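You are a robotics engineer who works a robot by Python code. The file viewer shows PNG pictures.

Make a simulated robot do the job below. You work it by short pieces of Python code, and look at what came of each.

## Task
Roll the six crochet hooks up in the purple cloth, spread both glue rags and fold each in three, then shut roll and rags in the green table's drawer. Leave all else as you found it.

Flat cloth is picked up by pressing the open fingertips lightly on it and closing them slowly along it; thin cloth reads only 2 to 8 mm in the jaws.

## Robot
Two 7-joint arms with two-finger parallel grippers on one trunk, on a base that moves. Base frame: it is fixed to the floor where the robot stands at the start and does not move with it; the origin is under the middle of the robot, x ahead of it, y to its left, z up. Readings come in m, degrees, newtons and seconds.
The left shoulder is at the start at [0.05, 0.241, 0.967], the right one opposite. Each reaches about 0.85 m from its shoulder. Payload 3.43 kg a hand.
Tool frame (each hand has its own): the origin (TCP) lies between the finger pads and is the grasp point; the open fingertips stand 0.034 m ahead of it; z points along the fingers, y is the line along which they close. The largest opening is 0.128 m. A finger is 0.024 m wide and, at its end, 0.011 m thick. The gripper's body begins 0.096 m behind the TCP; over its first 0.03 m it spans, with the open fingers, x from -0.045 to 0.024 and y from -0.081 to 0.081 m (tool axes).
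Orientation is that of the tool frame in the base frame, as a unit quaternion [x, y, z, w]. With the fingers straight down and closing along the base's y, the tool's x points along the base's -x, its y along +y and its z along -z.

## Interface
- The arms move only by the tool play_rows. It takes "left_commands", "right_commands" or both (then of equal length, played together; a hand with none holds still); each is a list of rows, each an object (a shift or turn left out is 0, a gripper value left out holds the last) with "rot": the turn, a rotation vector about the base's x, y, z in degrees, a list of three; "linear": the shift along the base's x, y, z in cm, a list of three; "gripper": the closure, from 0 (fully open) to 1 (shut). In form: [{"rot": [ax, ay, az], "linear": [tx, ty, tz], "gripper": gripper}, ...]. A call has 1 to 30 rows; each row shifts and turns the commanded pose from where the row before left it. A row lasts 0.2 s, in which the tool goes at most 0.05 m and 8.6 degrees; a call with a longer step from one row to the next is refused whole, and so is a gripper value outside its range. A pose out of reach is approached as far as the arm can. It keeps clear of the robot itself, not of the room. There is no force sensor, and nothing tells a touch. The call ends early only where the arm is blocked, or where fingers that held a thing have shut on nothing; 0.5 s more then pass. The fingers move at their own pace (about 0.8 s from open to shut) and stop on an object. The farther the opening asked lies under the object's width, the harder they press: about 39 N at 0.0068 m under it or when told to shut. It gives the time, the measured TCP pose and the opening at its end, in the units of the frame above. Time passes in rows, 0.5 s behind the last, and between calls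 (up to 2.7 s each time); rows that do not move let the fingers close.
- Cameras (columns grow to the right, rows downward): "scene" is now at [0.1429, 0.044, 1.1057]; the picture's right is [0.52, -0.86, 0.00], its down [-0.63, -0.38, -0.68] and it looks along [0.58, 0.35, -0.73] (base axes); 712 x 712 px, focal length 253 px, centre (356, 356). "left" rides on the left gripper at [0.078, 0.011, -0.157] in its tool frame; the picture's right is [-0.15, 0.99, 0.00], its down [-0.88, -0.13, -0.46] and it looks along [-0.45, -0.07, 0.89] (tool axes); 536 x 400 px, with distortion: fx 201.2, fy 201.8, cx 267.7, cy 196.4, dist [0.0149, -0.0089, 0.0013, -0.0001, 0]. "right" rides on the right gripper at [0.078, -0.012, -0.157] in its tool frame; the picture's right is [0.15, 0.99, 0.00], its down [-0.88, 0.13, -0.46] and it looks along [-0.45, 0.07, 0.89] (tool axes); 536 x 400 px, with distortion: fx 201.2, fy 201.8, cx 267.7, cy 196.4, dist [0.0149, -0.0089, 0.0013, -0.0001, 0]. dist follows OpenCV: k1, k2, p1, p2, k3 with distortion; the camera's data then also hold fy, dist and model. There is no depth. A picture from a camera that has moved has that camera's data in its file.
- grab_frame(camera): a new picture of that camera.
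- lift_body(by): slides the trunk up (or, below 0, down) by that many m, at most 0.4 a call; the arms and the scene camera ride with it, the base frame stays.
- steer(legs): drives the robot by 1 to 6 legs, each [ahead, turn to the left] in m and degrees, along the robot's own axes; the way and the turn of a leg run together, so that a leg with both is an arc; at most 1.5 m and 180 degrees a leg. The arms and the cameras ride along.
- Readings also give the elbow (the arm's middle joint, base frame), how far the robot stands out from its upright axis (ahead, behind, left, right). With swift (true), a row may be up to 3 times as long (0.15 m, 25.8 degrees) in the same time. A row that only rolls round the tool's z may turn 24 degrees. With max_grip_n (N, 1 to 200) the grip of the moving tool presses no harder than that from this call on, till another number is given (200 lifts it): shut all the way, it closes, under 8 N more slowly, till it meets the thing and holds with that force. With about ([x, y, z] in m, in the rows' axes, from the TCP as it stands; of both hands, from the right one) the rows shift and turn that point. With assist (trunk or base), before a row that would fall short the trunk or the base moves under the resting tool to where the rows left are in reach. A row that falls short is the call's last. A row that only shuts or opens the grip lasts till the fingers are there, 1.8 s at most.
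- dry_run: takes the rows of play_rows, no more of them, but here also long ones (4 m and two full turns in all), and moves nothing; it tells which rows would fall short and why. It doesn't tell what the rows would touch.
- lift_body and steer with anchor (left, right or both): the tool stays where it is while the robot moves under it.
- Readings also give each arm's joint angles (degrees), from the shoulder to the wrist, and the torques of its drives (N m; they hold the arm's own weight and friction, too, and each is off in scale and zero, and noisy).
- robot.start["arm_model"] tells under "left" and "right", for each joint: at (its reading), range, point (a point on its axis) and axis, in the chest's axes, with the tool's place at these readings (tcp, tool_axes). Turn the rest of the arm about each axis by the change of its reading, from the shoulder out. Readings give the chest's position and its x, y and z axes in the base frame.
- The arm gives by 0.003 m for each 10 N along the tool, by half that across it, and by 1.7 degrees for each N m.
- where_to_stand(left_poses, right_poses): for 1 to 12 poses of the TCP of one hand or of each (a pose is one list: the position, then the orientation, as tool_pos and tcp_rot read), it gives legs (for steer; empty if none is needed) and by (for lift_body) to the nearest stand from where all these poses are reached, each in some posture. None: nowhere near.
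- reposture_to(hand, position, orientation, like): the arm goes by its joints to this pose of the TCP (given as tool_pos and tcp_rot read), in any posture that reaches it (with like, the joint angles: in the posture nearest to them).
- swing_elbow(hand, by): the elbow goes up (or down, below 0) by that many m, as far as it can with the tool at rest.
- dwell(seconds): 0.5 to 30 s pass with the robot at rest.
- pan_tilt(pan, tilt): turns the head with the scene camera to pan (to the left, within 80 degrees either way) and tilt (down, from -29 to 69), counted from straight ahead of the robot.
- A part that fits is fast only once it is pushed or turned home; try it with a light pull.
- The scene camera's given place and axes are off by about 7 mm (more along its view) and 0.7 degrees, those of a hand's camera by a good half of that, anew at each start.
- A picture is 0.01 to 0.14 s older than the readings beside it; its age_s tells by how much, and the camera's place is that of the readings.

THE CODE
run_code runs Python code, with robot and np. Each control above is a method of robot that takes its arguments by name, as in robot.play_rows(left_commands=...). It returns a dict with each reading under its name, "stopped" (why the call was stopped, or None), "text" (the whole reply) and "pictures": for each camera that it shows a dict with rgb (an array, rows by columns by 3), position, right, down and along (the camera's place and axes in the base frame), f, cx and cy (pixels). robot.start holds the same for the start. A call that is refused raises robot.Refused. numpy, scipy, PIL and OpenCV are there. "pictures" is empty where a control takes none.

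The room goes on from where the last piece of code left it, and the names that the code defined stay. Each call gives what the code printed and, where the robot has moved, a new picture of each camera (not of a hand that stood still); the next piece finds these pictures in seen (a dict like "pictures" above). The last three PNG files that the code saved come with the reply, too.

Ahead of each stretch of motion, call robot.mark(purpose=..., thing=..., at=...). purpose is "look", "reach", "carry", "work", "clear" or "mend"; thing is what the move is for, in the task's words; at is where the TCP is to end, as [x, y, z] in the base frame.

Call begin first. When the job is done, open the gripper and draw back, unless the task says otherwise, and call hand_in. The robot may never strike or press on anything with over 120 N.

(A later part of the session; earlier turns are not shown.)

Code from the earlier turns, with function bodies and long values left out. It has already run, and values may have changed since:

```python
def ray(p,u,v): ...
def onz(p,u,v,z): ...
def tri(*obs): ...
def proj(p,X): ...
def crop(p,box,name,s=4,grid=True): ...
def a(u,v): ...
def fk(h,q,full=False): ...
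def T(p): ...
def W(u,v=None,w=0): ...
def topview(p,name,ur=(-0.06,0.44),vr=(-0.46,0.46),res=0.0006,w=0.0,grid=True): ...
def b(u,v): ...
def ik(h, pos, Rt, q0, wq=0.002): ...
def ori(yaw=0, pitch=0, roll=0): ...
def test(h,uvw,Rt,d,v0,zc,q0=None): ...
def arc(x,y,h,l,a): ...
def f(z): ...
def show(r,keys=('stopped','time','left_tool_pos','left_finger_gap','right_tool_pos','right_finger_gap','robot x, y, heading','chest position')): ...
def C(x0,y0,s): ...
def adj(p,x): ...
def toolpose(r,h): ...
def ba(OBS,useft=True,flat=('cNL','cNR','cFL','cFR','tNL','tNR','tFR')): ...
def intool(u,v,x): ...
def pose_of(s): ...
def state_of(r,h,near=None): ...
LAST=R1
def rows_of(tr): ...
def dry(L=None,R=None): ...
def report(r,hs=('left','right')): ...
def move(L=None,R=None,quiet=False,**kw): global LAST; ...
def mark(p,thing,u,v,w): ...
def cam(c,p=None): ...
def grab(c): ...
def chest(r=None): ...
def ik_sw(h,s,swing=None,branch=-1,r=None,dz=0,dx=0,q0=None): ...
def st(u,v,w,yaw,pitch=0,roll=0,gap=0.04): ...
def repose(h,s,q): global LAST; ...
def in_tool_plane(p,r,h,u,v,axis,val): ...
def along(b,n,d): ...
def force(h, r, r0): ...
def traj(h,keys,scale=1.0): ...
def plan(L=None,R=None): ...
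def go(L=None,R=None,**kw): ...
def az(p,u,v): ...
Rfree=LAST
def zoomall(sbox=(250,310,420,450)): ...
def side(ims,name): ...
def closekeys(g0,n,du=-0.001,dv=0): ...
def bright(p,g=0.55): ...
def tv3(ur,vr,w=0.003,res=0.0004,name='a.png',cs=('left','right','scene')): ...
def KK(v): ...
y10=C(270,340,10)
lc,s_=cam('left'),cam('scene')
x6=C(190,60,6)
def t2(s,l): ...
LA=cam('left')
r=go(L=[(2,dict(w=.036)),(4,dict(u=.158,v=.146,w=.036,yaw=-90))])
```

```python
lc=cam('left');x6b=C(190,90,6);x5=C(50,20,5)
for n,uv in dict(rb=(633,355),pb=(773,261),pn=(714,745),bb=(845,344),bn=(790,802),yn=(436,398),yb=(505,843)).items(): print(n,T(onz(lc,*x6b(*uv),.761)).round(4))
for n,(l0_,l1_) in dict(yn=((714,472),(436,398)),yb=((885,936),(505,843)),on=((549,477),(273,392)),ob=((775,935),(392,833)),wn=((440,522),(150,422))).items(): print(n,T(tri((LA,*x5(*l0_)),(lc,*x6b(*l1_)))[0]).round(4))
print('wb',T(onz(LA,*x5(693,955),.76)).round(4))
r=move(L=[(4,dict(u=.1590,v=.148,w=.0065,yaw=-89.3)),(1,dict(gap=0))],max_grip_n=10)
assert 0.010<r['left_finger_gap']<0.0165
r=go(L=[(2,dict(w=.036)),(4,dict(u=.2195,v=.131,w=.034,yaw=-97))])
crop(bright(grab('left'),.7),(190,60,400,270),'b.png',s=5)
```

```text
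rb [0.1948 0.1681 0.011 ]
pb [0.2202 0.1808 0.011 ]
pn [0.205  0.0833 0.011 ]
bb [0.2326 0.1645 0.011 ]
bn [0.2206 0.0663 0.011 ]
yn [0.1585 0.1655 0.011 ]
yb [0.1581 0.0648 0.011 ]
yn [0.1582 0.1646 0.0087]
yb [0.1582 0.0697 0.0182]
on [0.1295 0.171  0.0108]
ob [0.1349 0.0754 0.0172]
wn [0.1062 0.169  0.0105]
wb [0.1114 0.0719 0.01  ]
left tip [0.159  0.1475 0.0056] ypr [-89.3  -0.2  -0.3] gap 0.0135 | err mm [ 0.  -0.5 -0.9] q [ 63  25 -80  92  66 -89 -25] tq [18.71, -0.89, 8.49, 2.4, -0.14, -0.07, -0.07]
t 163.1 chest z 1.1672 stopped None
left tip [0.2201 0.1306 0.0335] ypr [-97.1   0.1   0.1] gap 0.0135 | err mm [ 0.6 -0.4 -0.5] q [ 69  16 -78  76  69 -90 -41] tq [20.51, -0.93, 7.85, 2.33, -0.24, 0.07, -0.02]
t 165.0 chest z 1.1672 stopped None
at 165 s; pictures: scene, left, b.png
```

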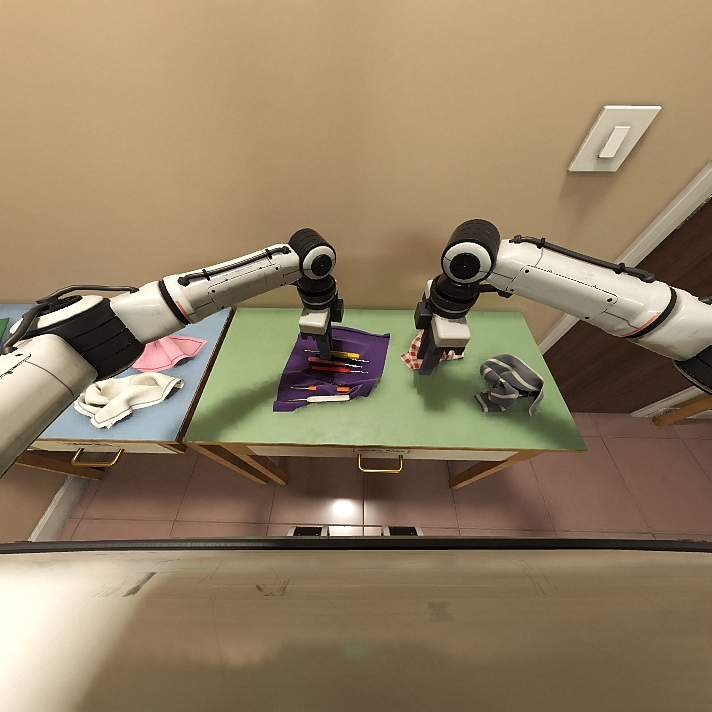

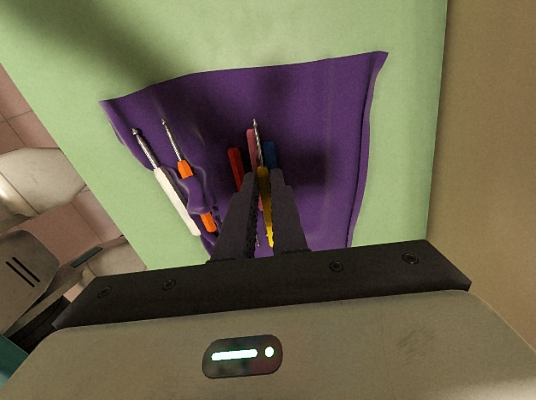

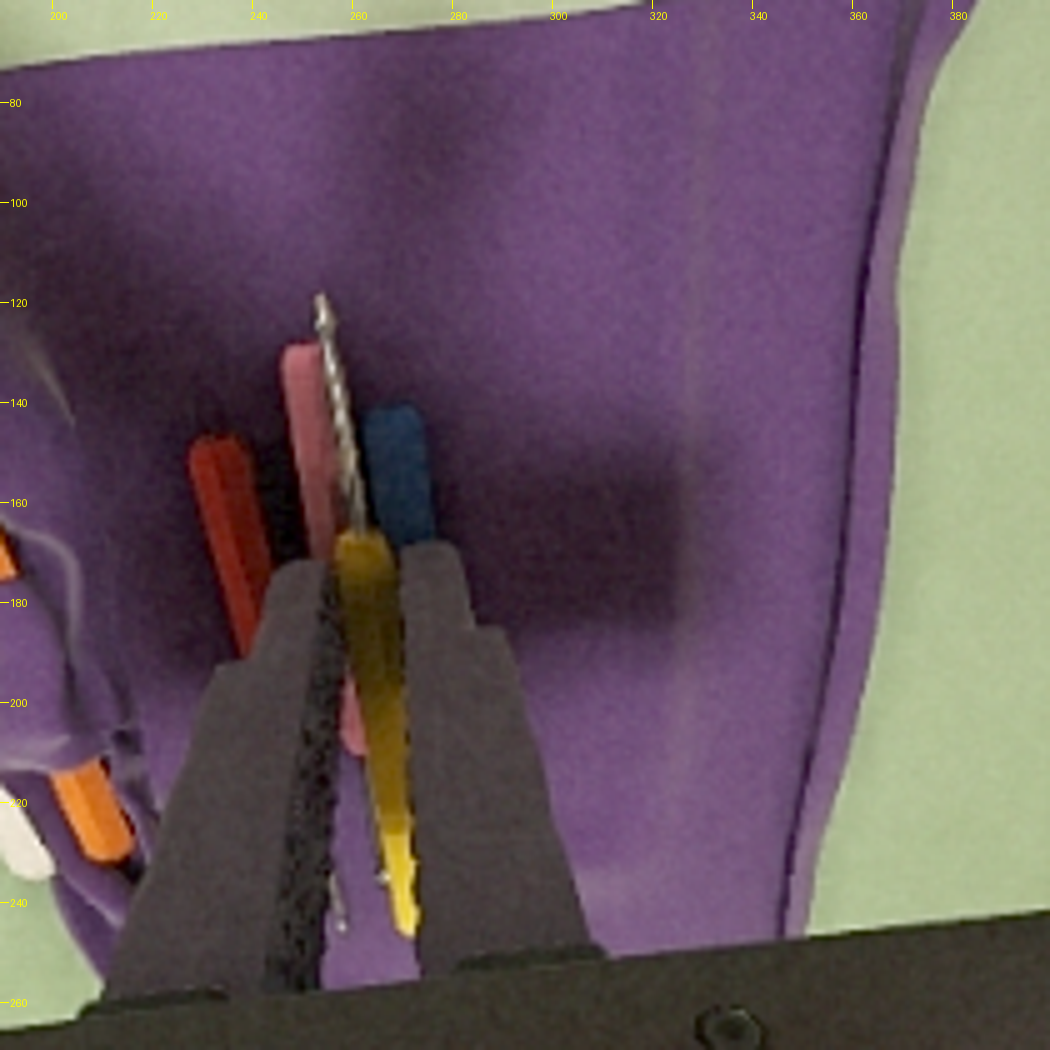

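```python
r=move(L=[(3,dict(u=.2203,w=.018,yaw=-98)),(1,dict(gap=.02))],quiet=True)
mark('mend','white crochet hook',.107,.156,.005)
r=go(L=[(2,dict(w=.042)),(4,dict(u=.1065,v=.162,w=.036,yaw=-87))])
crop(bright(grab('left'),.7),(200,90,420,270),'b.png',s=6)
```

```text
left tip [0.1061 0.1619 0.0346] ypr [-87.1   0.2  -0.1] gap 0.0205 | err mm [-0.4 -0.1 -1.4] q [ 63  31 -79 108  67 -93 -14] tq [17.65, -0.87, 8.49, 2.12, -0.07, -0.21, -0.09]
t 167.7 chest z 1.1666 stopped None
at 168 s; pictures: scene, left, b.png
```

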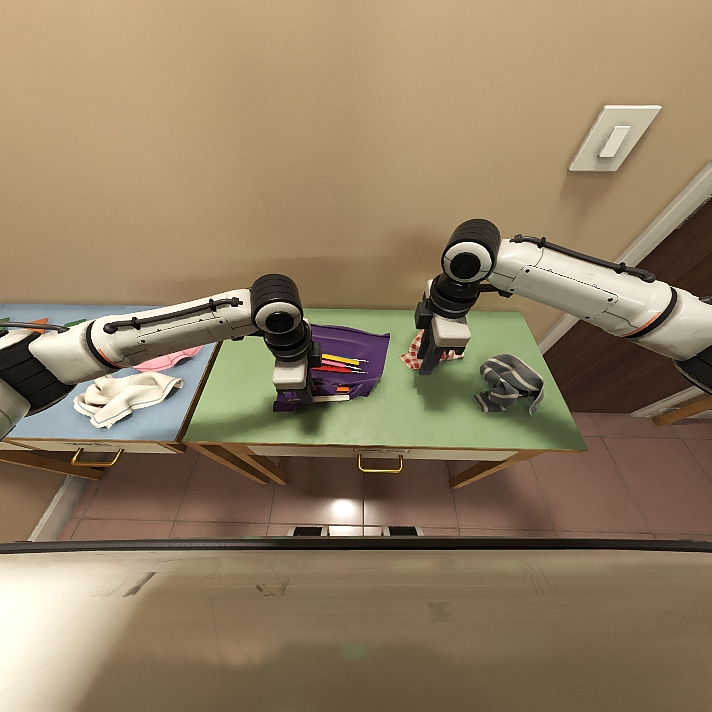

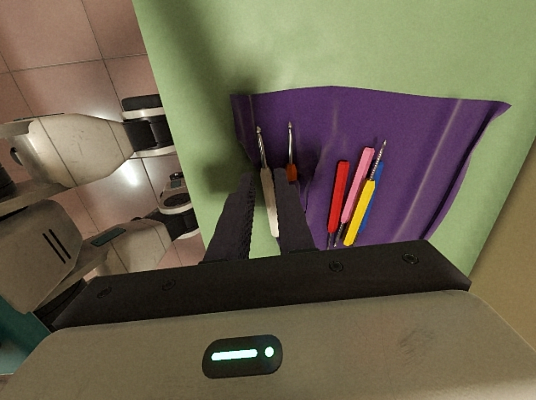

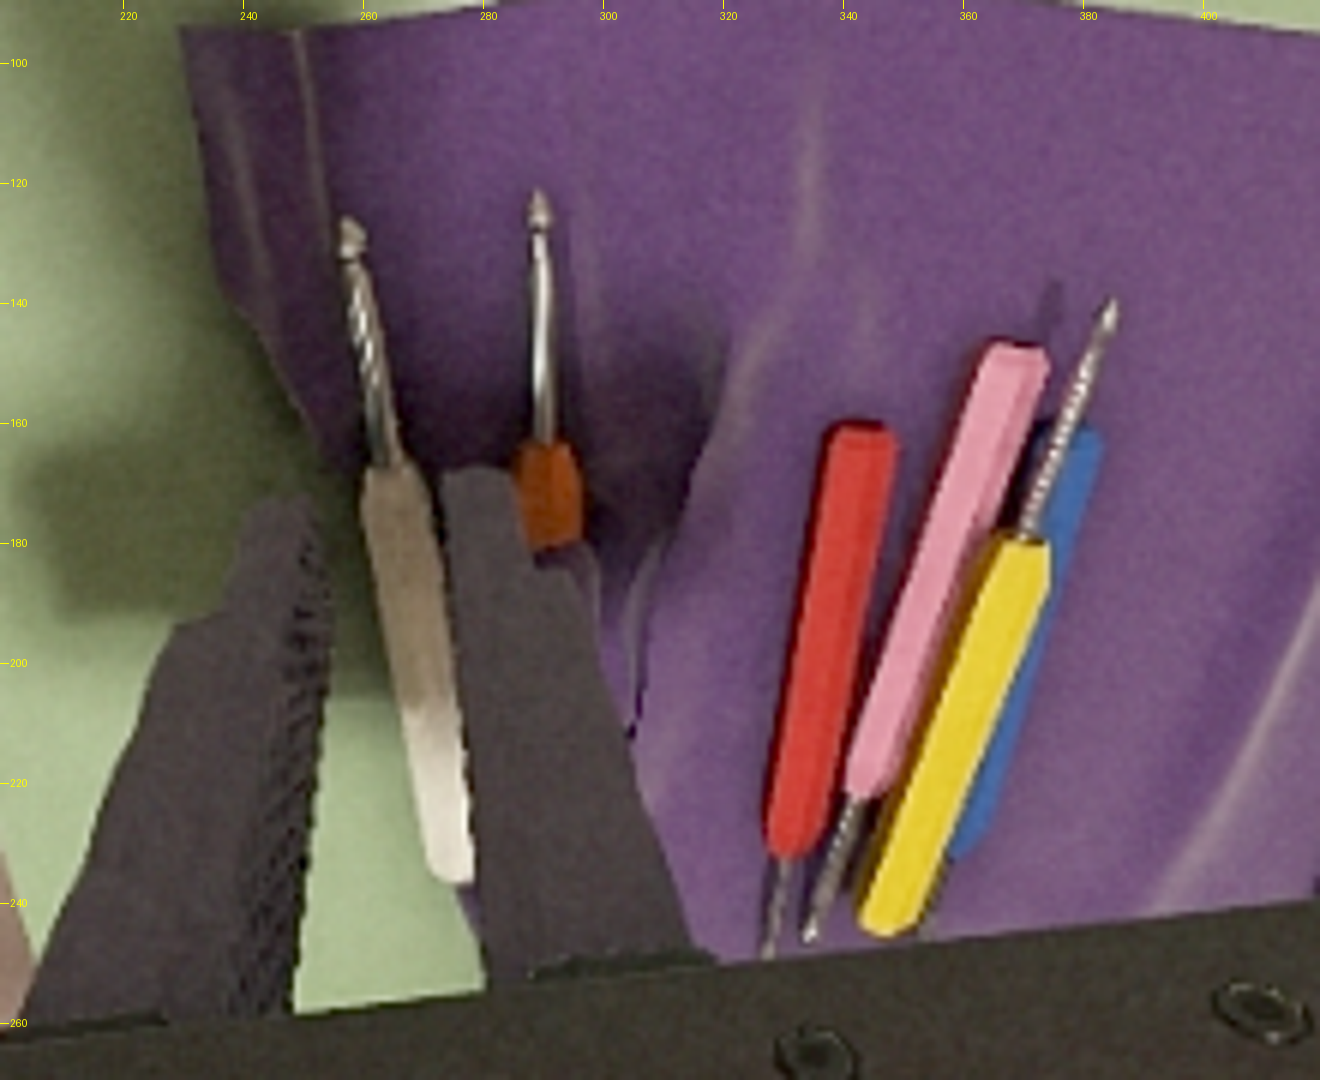

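```python
r=move(L=[(3,dict(u=.1005,v=.155,w=.0125,gap=.024)),(3,dict(u=.0955,w=.0045))])
crop(bright(grab('left'),.7),(200,90,420,270),'a.png',s=4)
r=move(L=[(1,dict(gap=0))])
crop(bright(grab('left'),.7),(200,90,420,270),'b.png',s=4)
```

```text
left tip [0.0963 0.1542 0.0045] ypr [-87.1   0.2  -0.1] gap 0.0234 | err mm [ 0.8 -0.8  0. ] q [ 60  30 -82 107  63 -91 -14] tq [14.79, -0.28, 7.15, 2.38, -0.09, -0.05, -0.05]
t 169.1 chest z 1.1666 stopped None
left tip [0.0954 0.1548 0.0036] ypr [-87.1  -0.2   0. ] gap 0.0120 | err mm [-0.1 -0.2 -0.9] q [ 60  30 -81 107  63 -91 -14] tq [16.57, -0.93, 8.11, 2.7, -0.12, -0.04, -0.04]
t 170.8 chest z 1.1666 stopped None
at 171 s; pictures: scene, left, a.png, b.png
```

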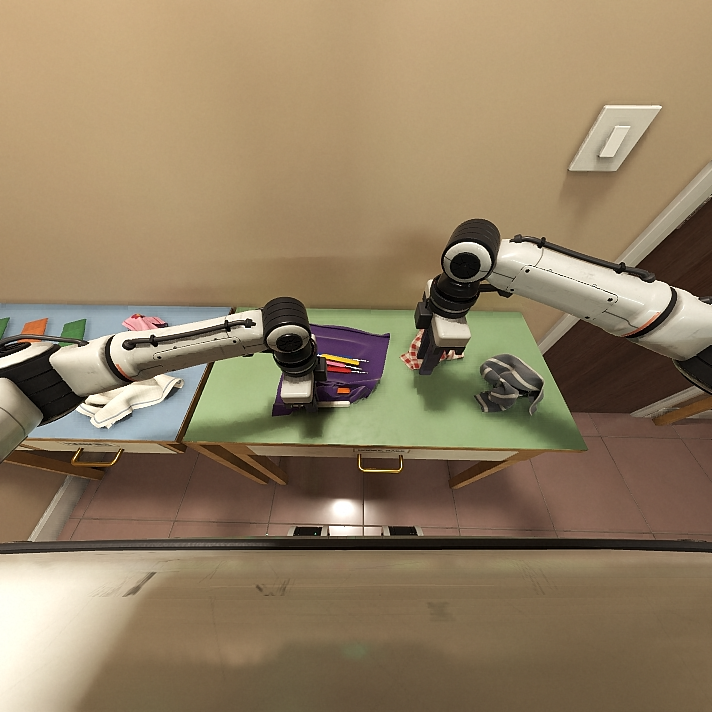

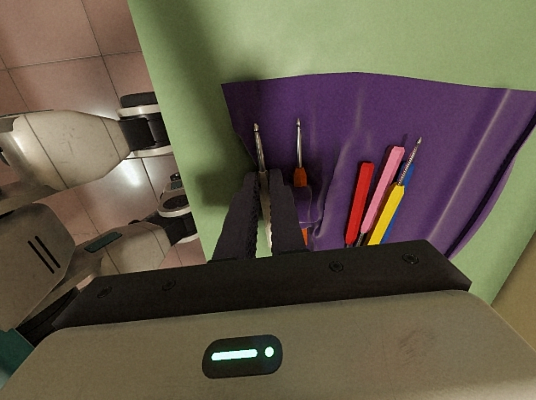

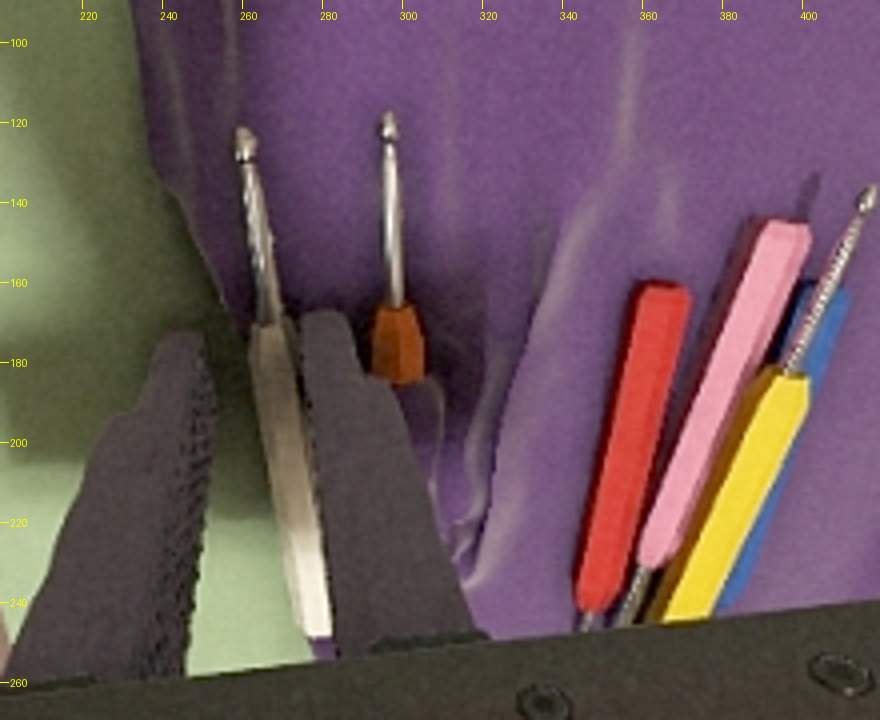

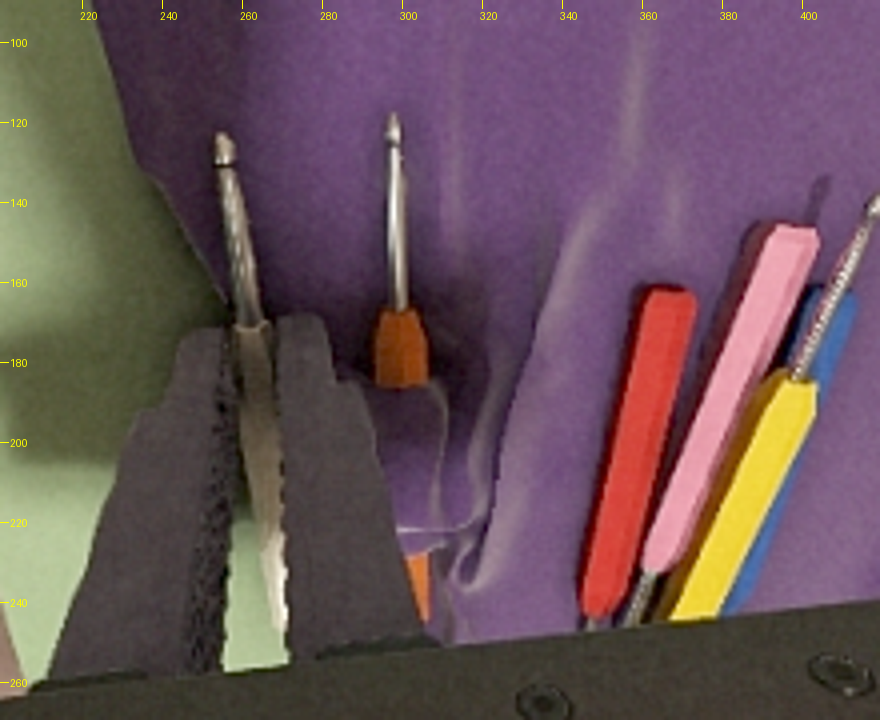

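```python
r=go(L=[(3,dict(w=.04,u=.10)),(5,dict(u=.2025,v=.1345,w=.042,yaw=-96)),(2,dict(w=.028))])
crop(bright(grab('left'),.7),(160,60,400,270),'b.png',s=5)
```

```text
left tip [0.203  0.1341 0.0274] ypr [-96.3   0.    0.2] gap 0.0120 | err mm [ 0.5 -0.4 -0.6] q [ 67  19 -79  81  68 -90 -38] tq [20.1, -0.82, 8.35, 2.59, -0.23, 0.02, -0.01]
t 173.2 chest z 1.1666 stopped None
at 173 s; pictures: scene, left, b.png
```

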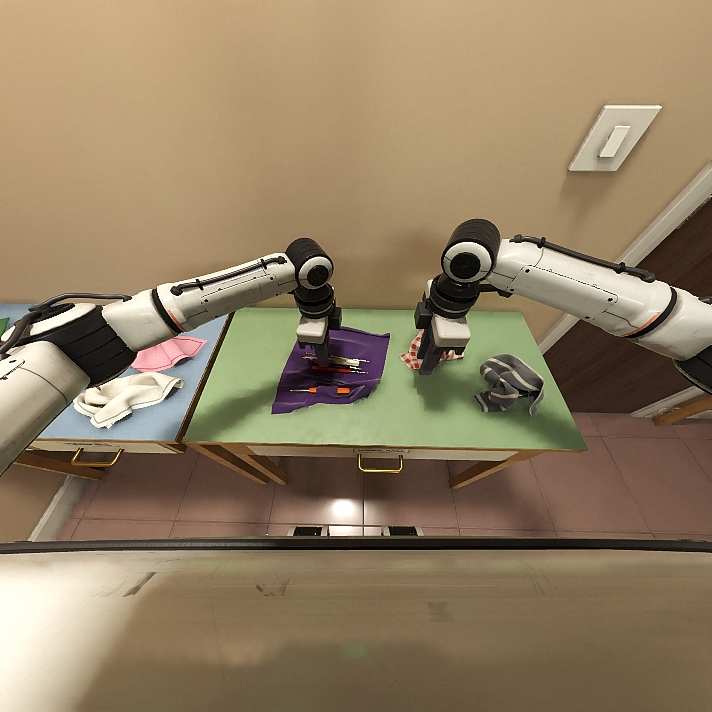

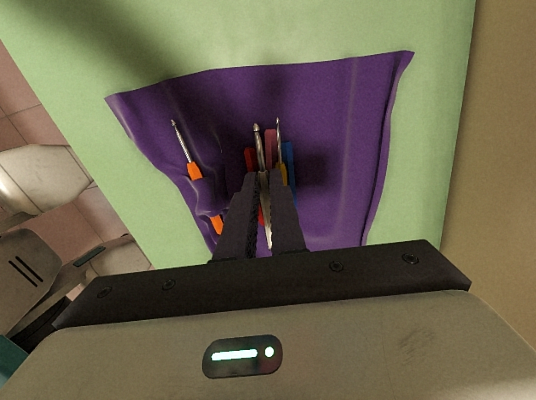

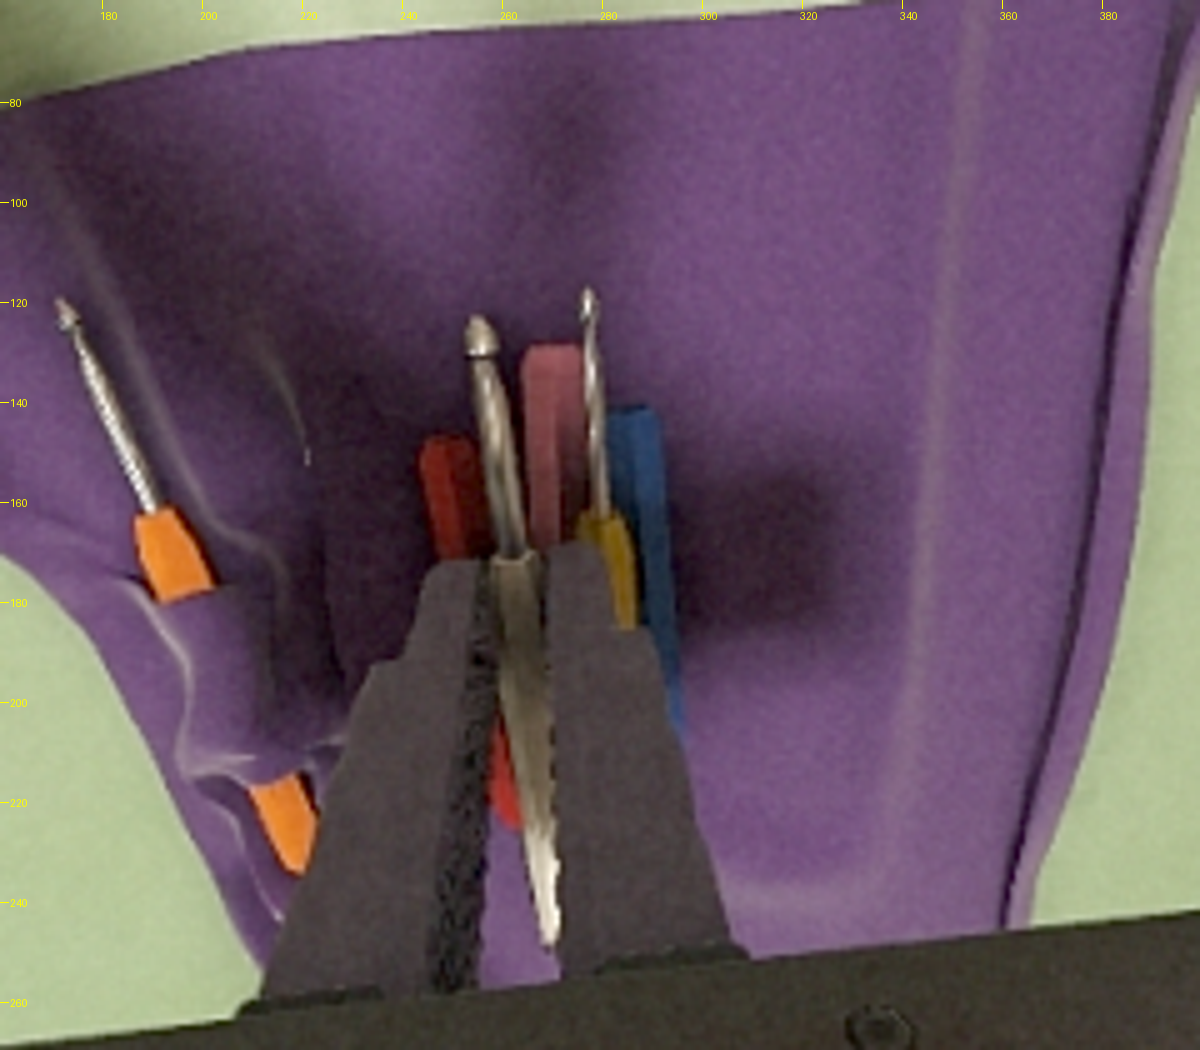

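```python
r=move(L=[(1,dict(w=.0265)),(1,dict(gap=.019))],quiet=True)
mark('mend','orange crochet hook',.129,.168,.006)
r=go(L=[(2,dict(w=.048)),(4,dict(u=.129,v=.175,w=.04,yaw=-87,gap=.024))],R=[(6,dict(u=.135,v=.025,w=.05,roll=14,gap=.012))])
crop(bright(grab('left'),.7),(200,70,420,270),'b.png',s=5)
crop(bright(grab('right'),.7),(170,90,370,270),'a.png',s=5)
crop(bright(grab('scene'),.7),(270,340,390,420),'c.png',s=10)
```

```text
left tip [0.1292 0.1751 0.039 ] ypr [-86.8   0.1  -0.1] gap 0.0229 | err mm [ 0.2  0.1 -1. ] q [ 64  32 -78 104  68 -93 -19] tq [17.73, -0.85, 8.79, 1.9, -0.03, -0.18, -0.12]
right tip [0.1344 0.0242 0.0501] ypr [90.3  0.2 13.9] gap 0.0130 | err mm [-0.6 -0.8  0.1] q [ 63  29 -76 103  71 -82 -19] tq [15.97, 0.61, 5.07, 2.67, 0.04, 0.27, 0.05]
t 175.5 chest z 1.1666 stopped None
at 175 s; pictures: scene, right, left, b.png, a.png, c.png
```

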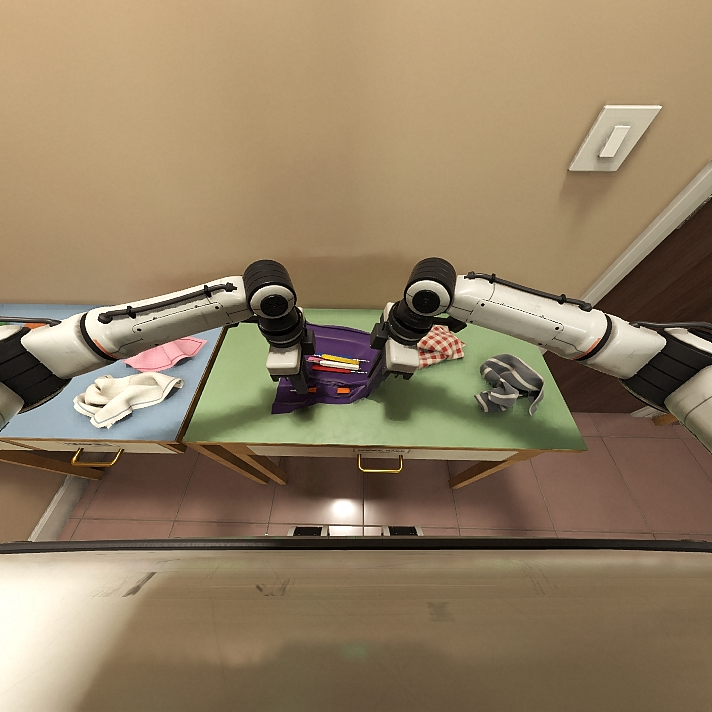

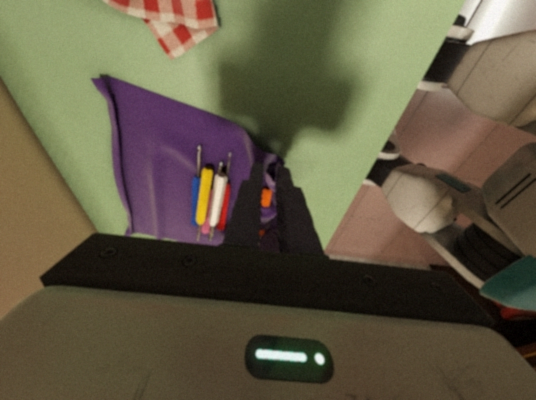

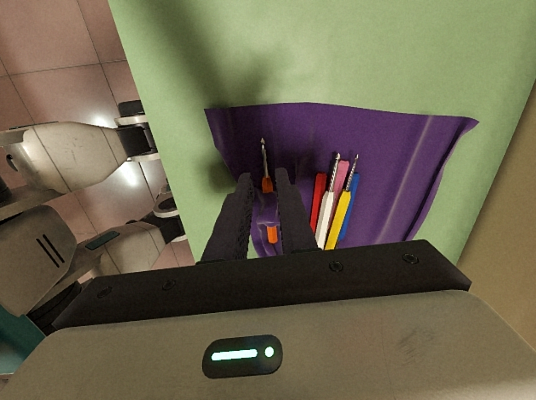

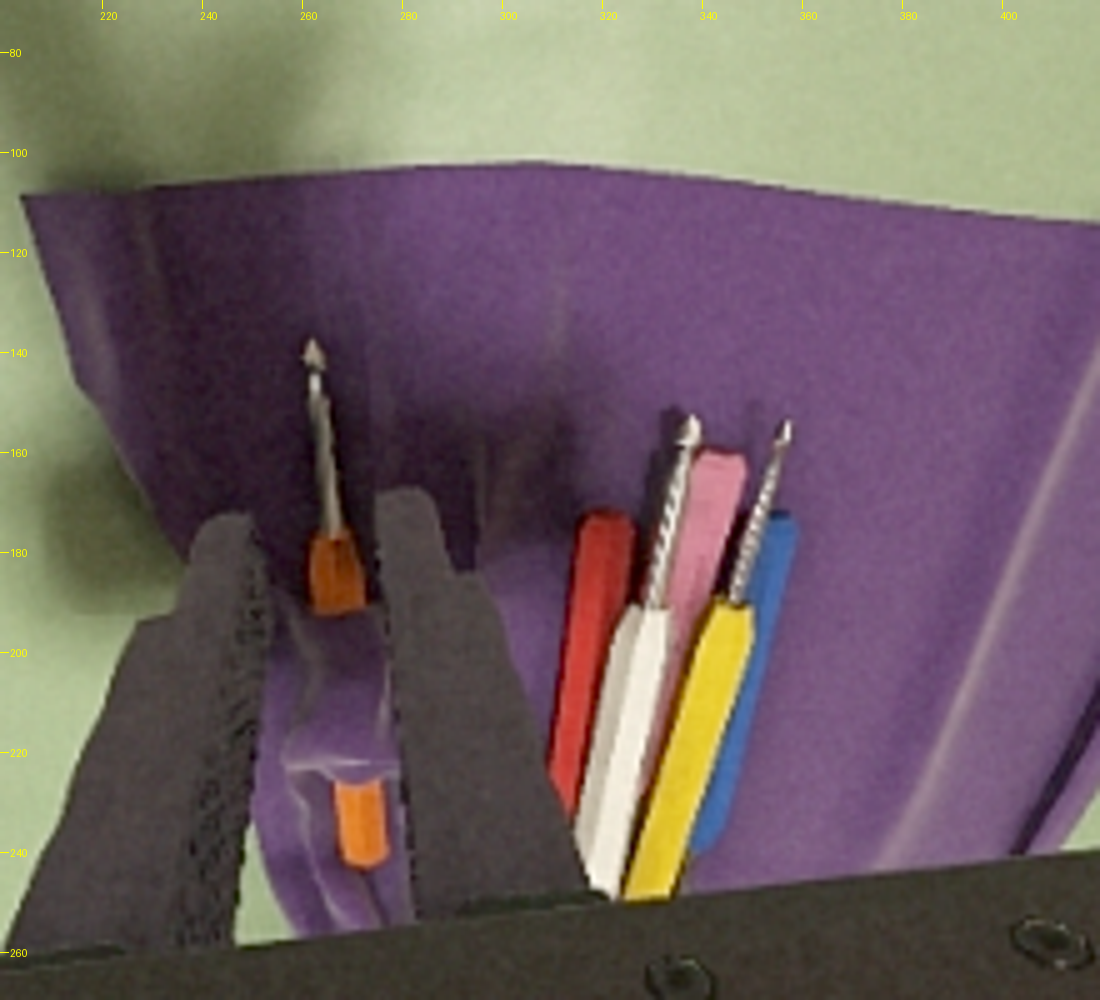

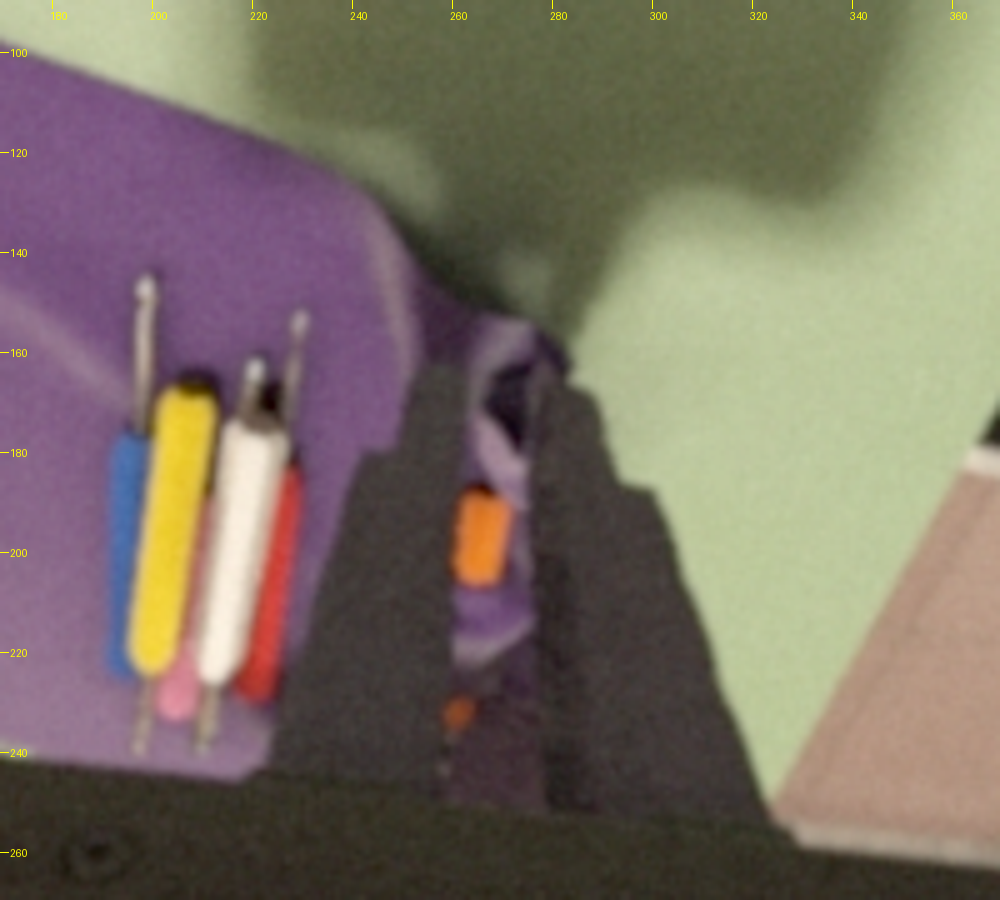

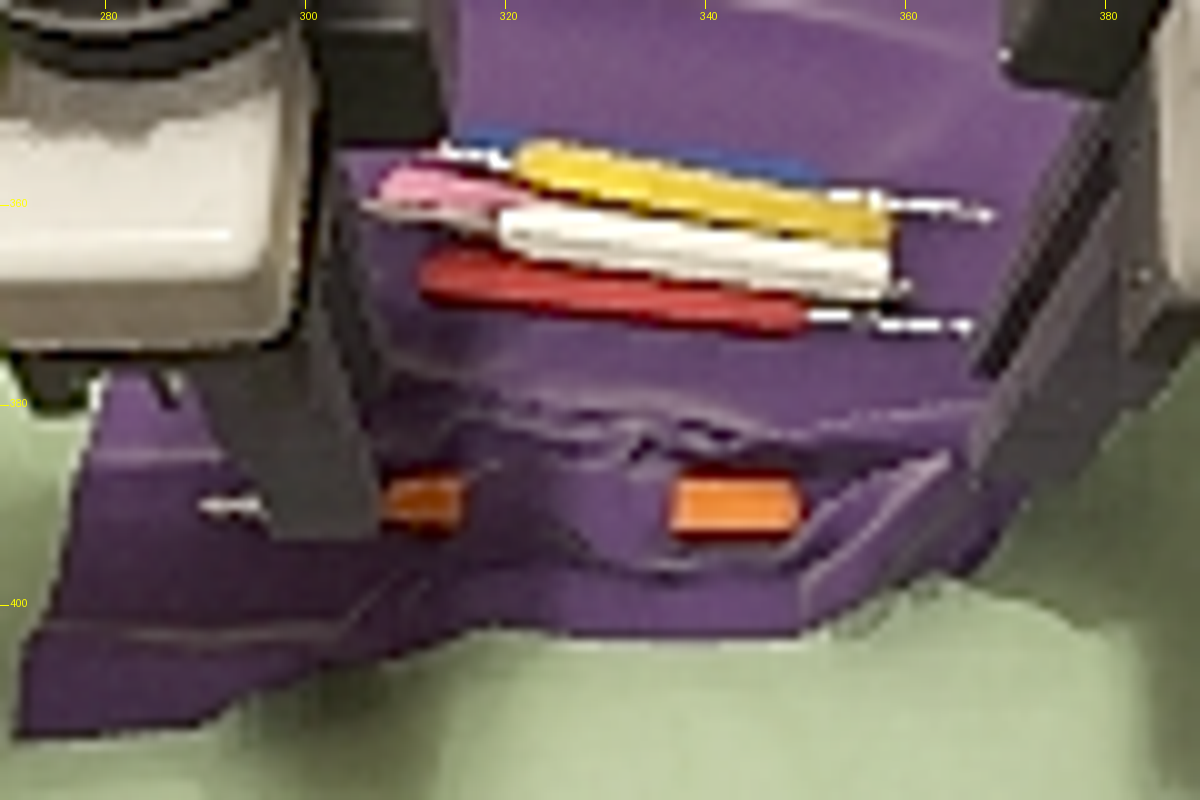

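```python
lc=cam('left');x5b=C(200,70,5)
print('org',T(onz(lc,*x5b(312,338),.76)).round(4),T(onz(lc,*x5b(333,535),.76)).round(4),T(onz(lc,*x5b(366,868),.763)).round(4))
r=go(L=[(4,dict(u=.127,v=.186,w=.0055,yaw=-87,gap=.016)),(1,dict(gap=0)),(3,{})],R=[(2,dict(v=.052,w=.03)),(3,dict(u=.134,v=.055,w=.005))],max_grip_n=15)
assert 0.002<r['left_finger_gap']<0.009
r=move(L=[(6,dict(du=-.052*.045,dv=.045,dw=.002))])
print(force('left',r,Rfree))
crop(bright(grab('left'),.7),(200,70,420,270),'b.png',s=5)
crop(bright(grab('scene'),.7),(250,340,390,420),'c.png',s=9)
```

```text
org [0.13   0.2129 0.01  ] [0.1303 0.1676 0.01  ] [0.1303 0.0704 0.013 ]
left tip [0.1276 0.1859 0.0047] ypr [-86.9  -0.1  -0.1] gap 0.0039 | err mm [ 0.6 -0.1 -0.8] q [ 61  33 -80 102  65 -89 -21] tq [17.37, 0.06, 8.3, 2.44, -0.13, -0.08, -0.06]
right tip [0.1336 0.0542 0.006 ] ypr [90.3 -0.  13.8] gap 0.0101 | err mm [-0.4 -0.8  1. ] q [ 59  23 -79  97  66 -78 -19] tq [15.3, -0.01, 4.72, 2.98, -0.06, 0.28, 0.11]
t 177.8 chest z 1.1666 stopped None
left tip [0.1246 0.2304 0.0066] ypr [-86.9  -0.1  -0.1] gap 0.0039 | err mm [-0.1 -0.6 -0.9] q [ 60  41 -78 106  66 -88 -25] tq [16.65, 0.41, 8.08, 1.91, -0.16, -0.3, -0.02]
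t 179.5 chest z 1.1666 stopped None
[-2.7 -1.6 -3.1]
at 180 s; pictures: scene, right, left, b.png, c.png
```

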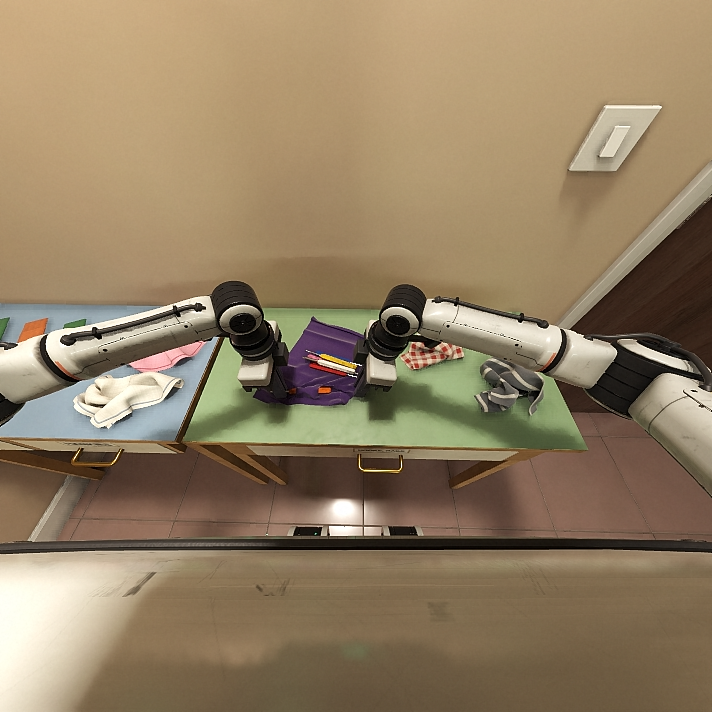

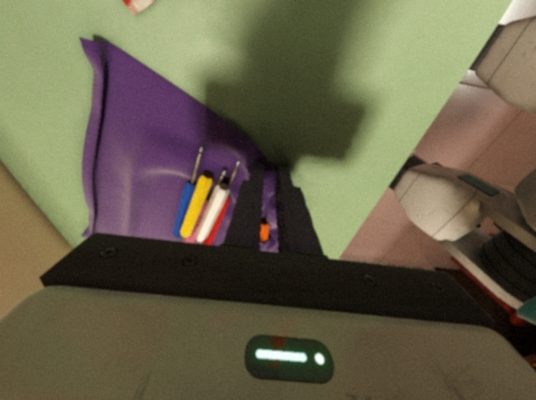

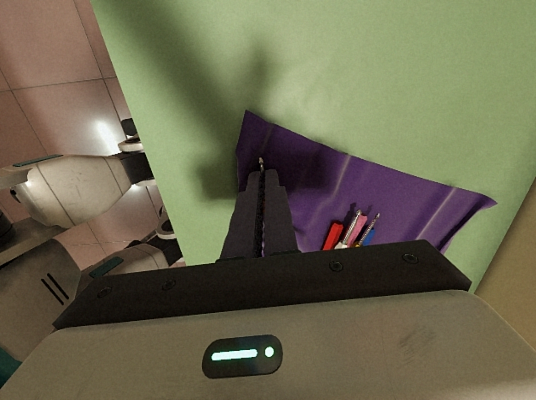

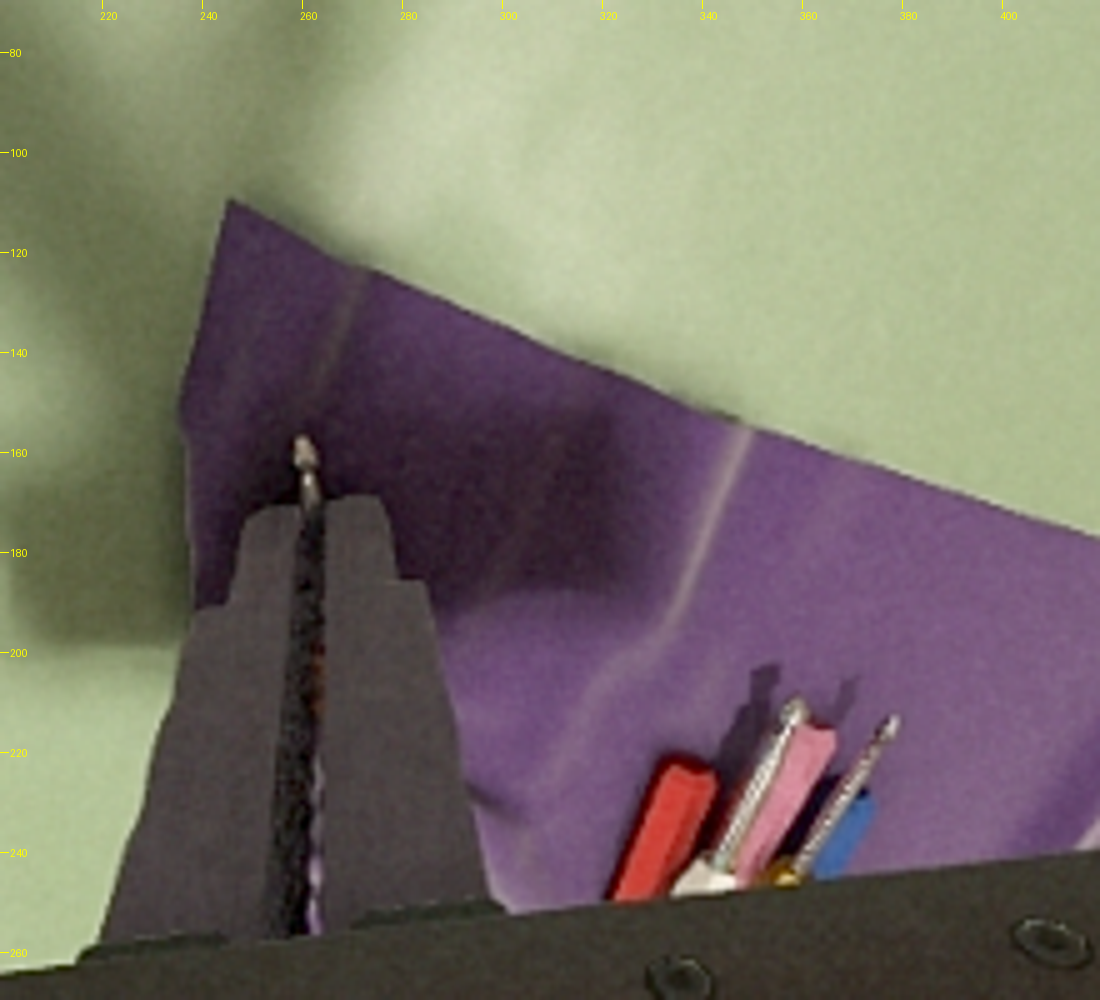

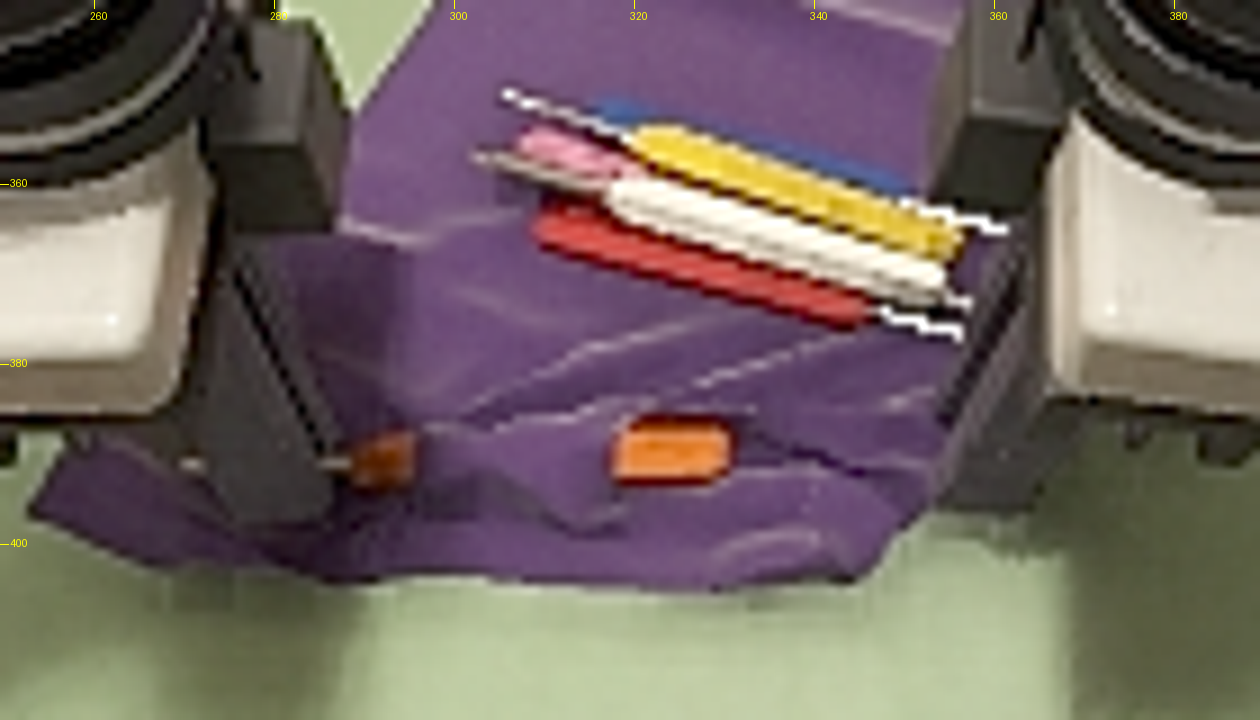

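```python
s_=cam('scene');x9=C(250,340,9)
print(T(onz(s_,*x9(731,450),.763)).round(4),T(onz(s_,*x9(613,450),.763)).round(4),T(onz(s_,*x9(415,458),.761)).round(4))
KR=[(2,dict(w=.03,v=.06,gap=.022)),(3,dict(u=.1305,v=.125,w=.032,roll=12))]
r=go(R=KR)
crop(bright(grab('right'),.7),(170,90,370,270),'a.png',s=5)
```

```text
[0.132  0.1162 0.013 ] [0.1314 0.1468 0.013 ] [0.1291 0.1982 0.011 ]
right tip [0.1295 0.124  0.0327] ypr [89.9  0.1 11.6] gap 0.0221 | err mm [-1.  -1.   0.7] q [ 63  10 -79  89  66 -84 -13] tq [15.47, -1.7, 4.8, 3.12, -0.14, 0.35, 0.12]
t 181.0 chest z 1.1666 stopped None
at 181 s; pictures: scene, right, a.png
```

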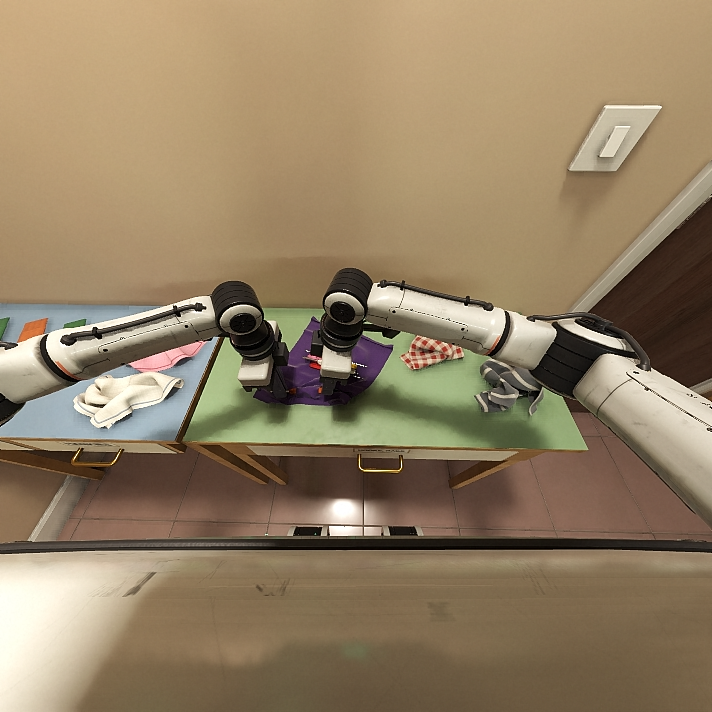

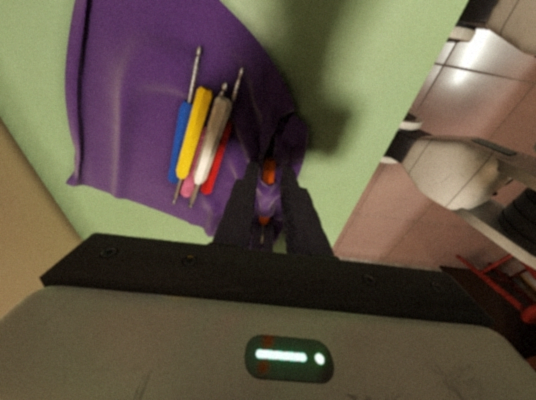

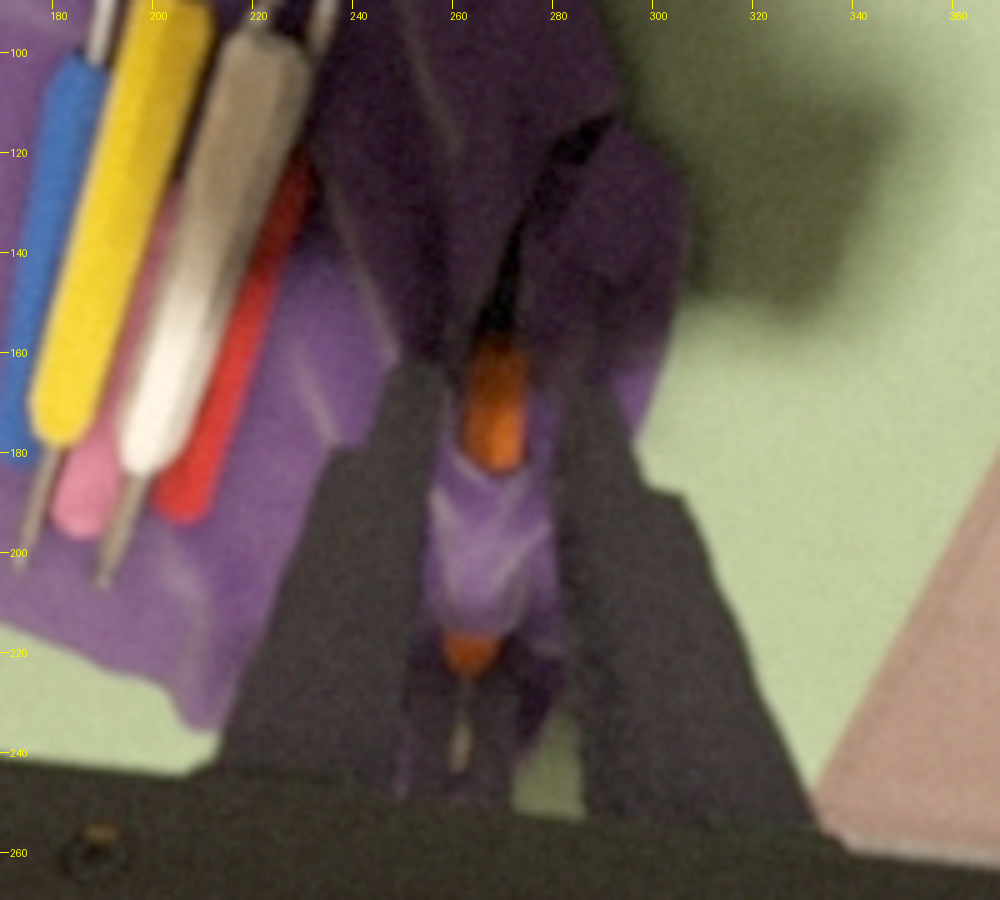

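```python
r=go(R=[(4,dict(u=.1315,v=.131,w=.002))])
Rb=LAST
r=move(L=[(6,dict(du=-.052*.035,dv=.035,dw=.003))])
print(force('left',r,Rb),force('right',r,Rb));report(r,['right'])
crop(bright(grab('right'),.7),(170,90,370,270),'a.png',s=5)
crop(bright(grab('scene'),.7),(230,340,370,420),'c.png',s=9)
```

```text
right tip [0.1313 0.1301 0.0035] ypr [90.   0.1 11.8] gap 0.0221 | err mm [-0.2 -0.9  1.5] q [ 61   9 -80  86  64 -80 -15] tq [14.42, -2.58, 4.11, 2.63, -0.2, 0.21, 0.14]
t 182.2 chest z 1.1667 stopped None
left tip [0.1227 0.2652 0.01  ] ypr [-86.9  -0.1  -0.2] gap 0.0039 | err mm [-0.2 -0.8 -0.5] q [ 60  47 -77 107  68 -86 -29] tq [16.77, 2.18, 8.11, 1.07, -0.48, -0.73, -0.12]
t 183.9 chest z 1.1666 stopped None
[-0.5 -3.7 -0.1] [ 0.1  3.5 -0.9]
right tip [0.1311 0.1313 0.0035] ypr [90.   0.1 12. ] gap 0.0221 | err mm [-0.4  0.3  1.5] q [ 61   9 -80  86  64 -80 -15] tq [14.57, -0.54, 3.89, 2.26, -0.17, -0.22, 0.07]
t 183.9 chest z 1.1666 stopped None
at 184 s; pictures: scene, right, left, a.png, c.png
```

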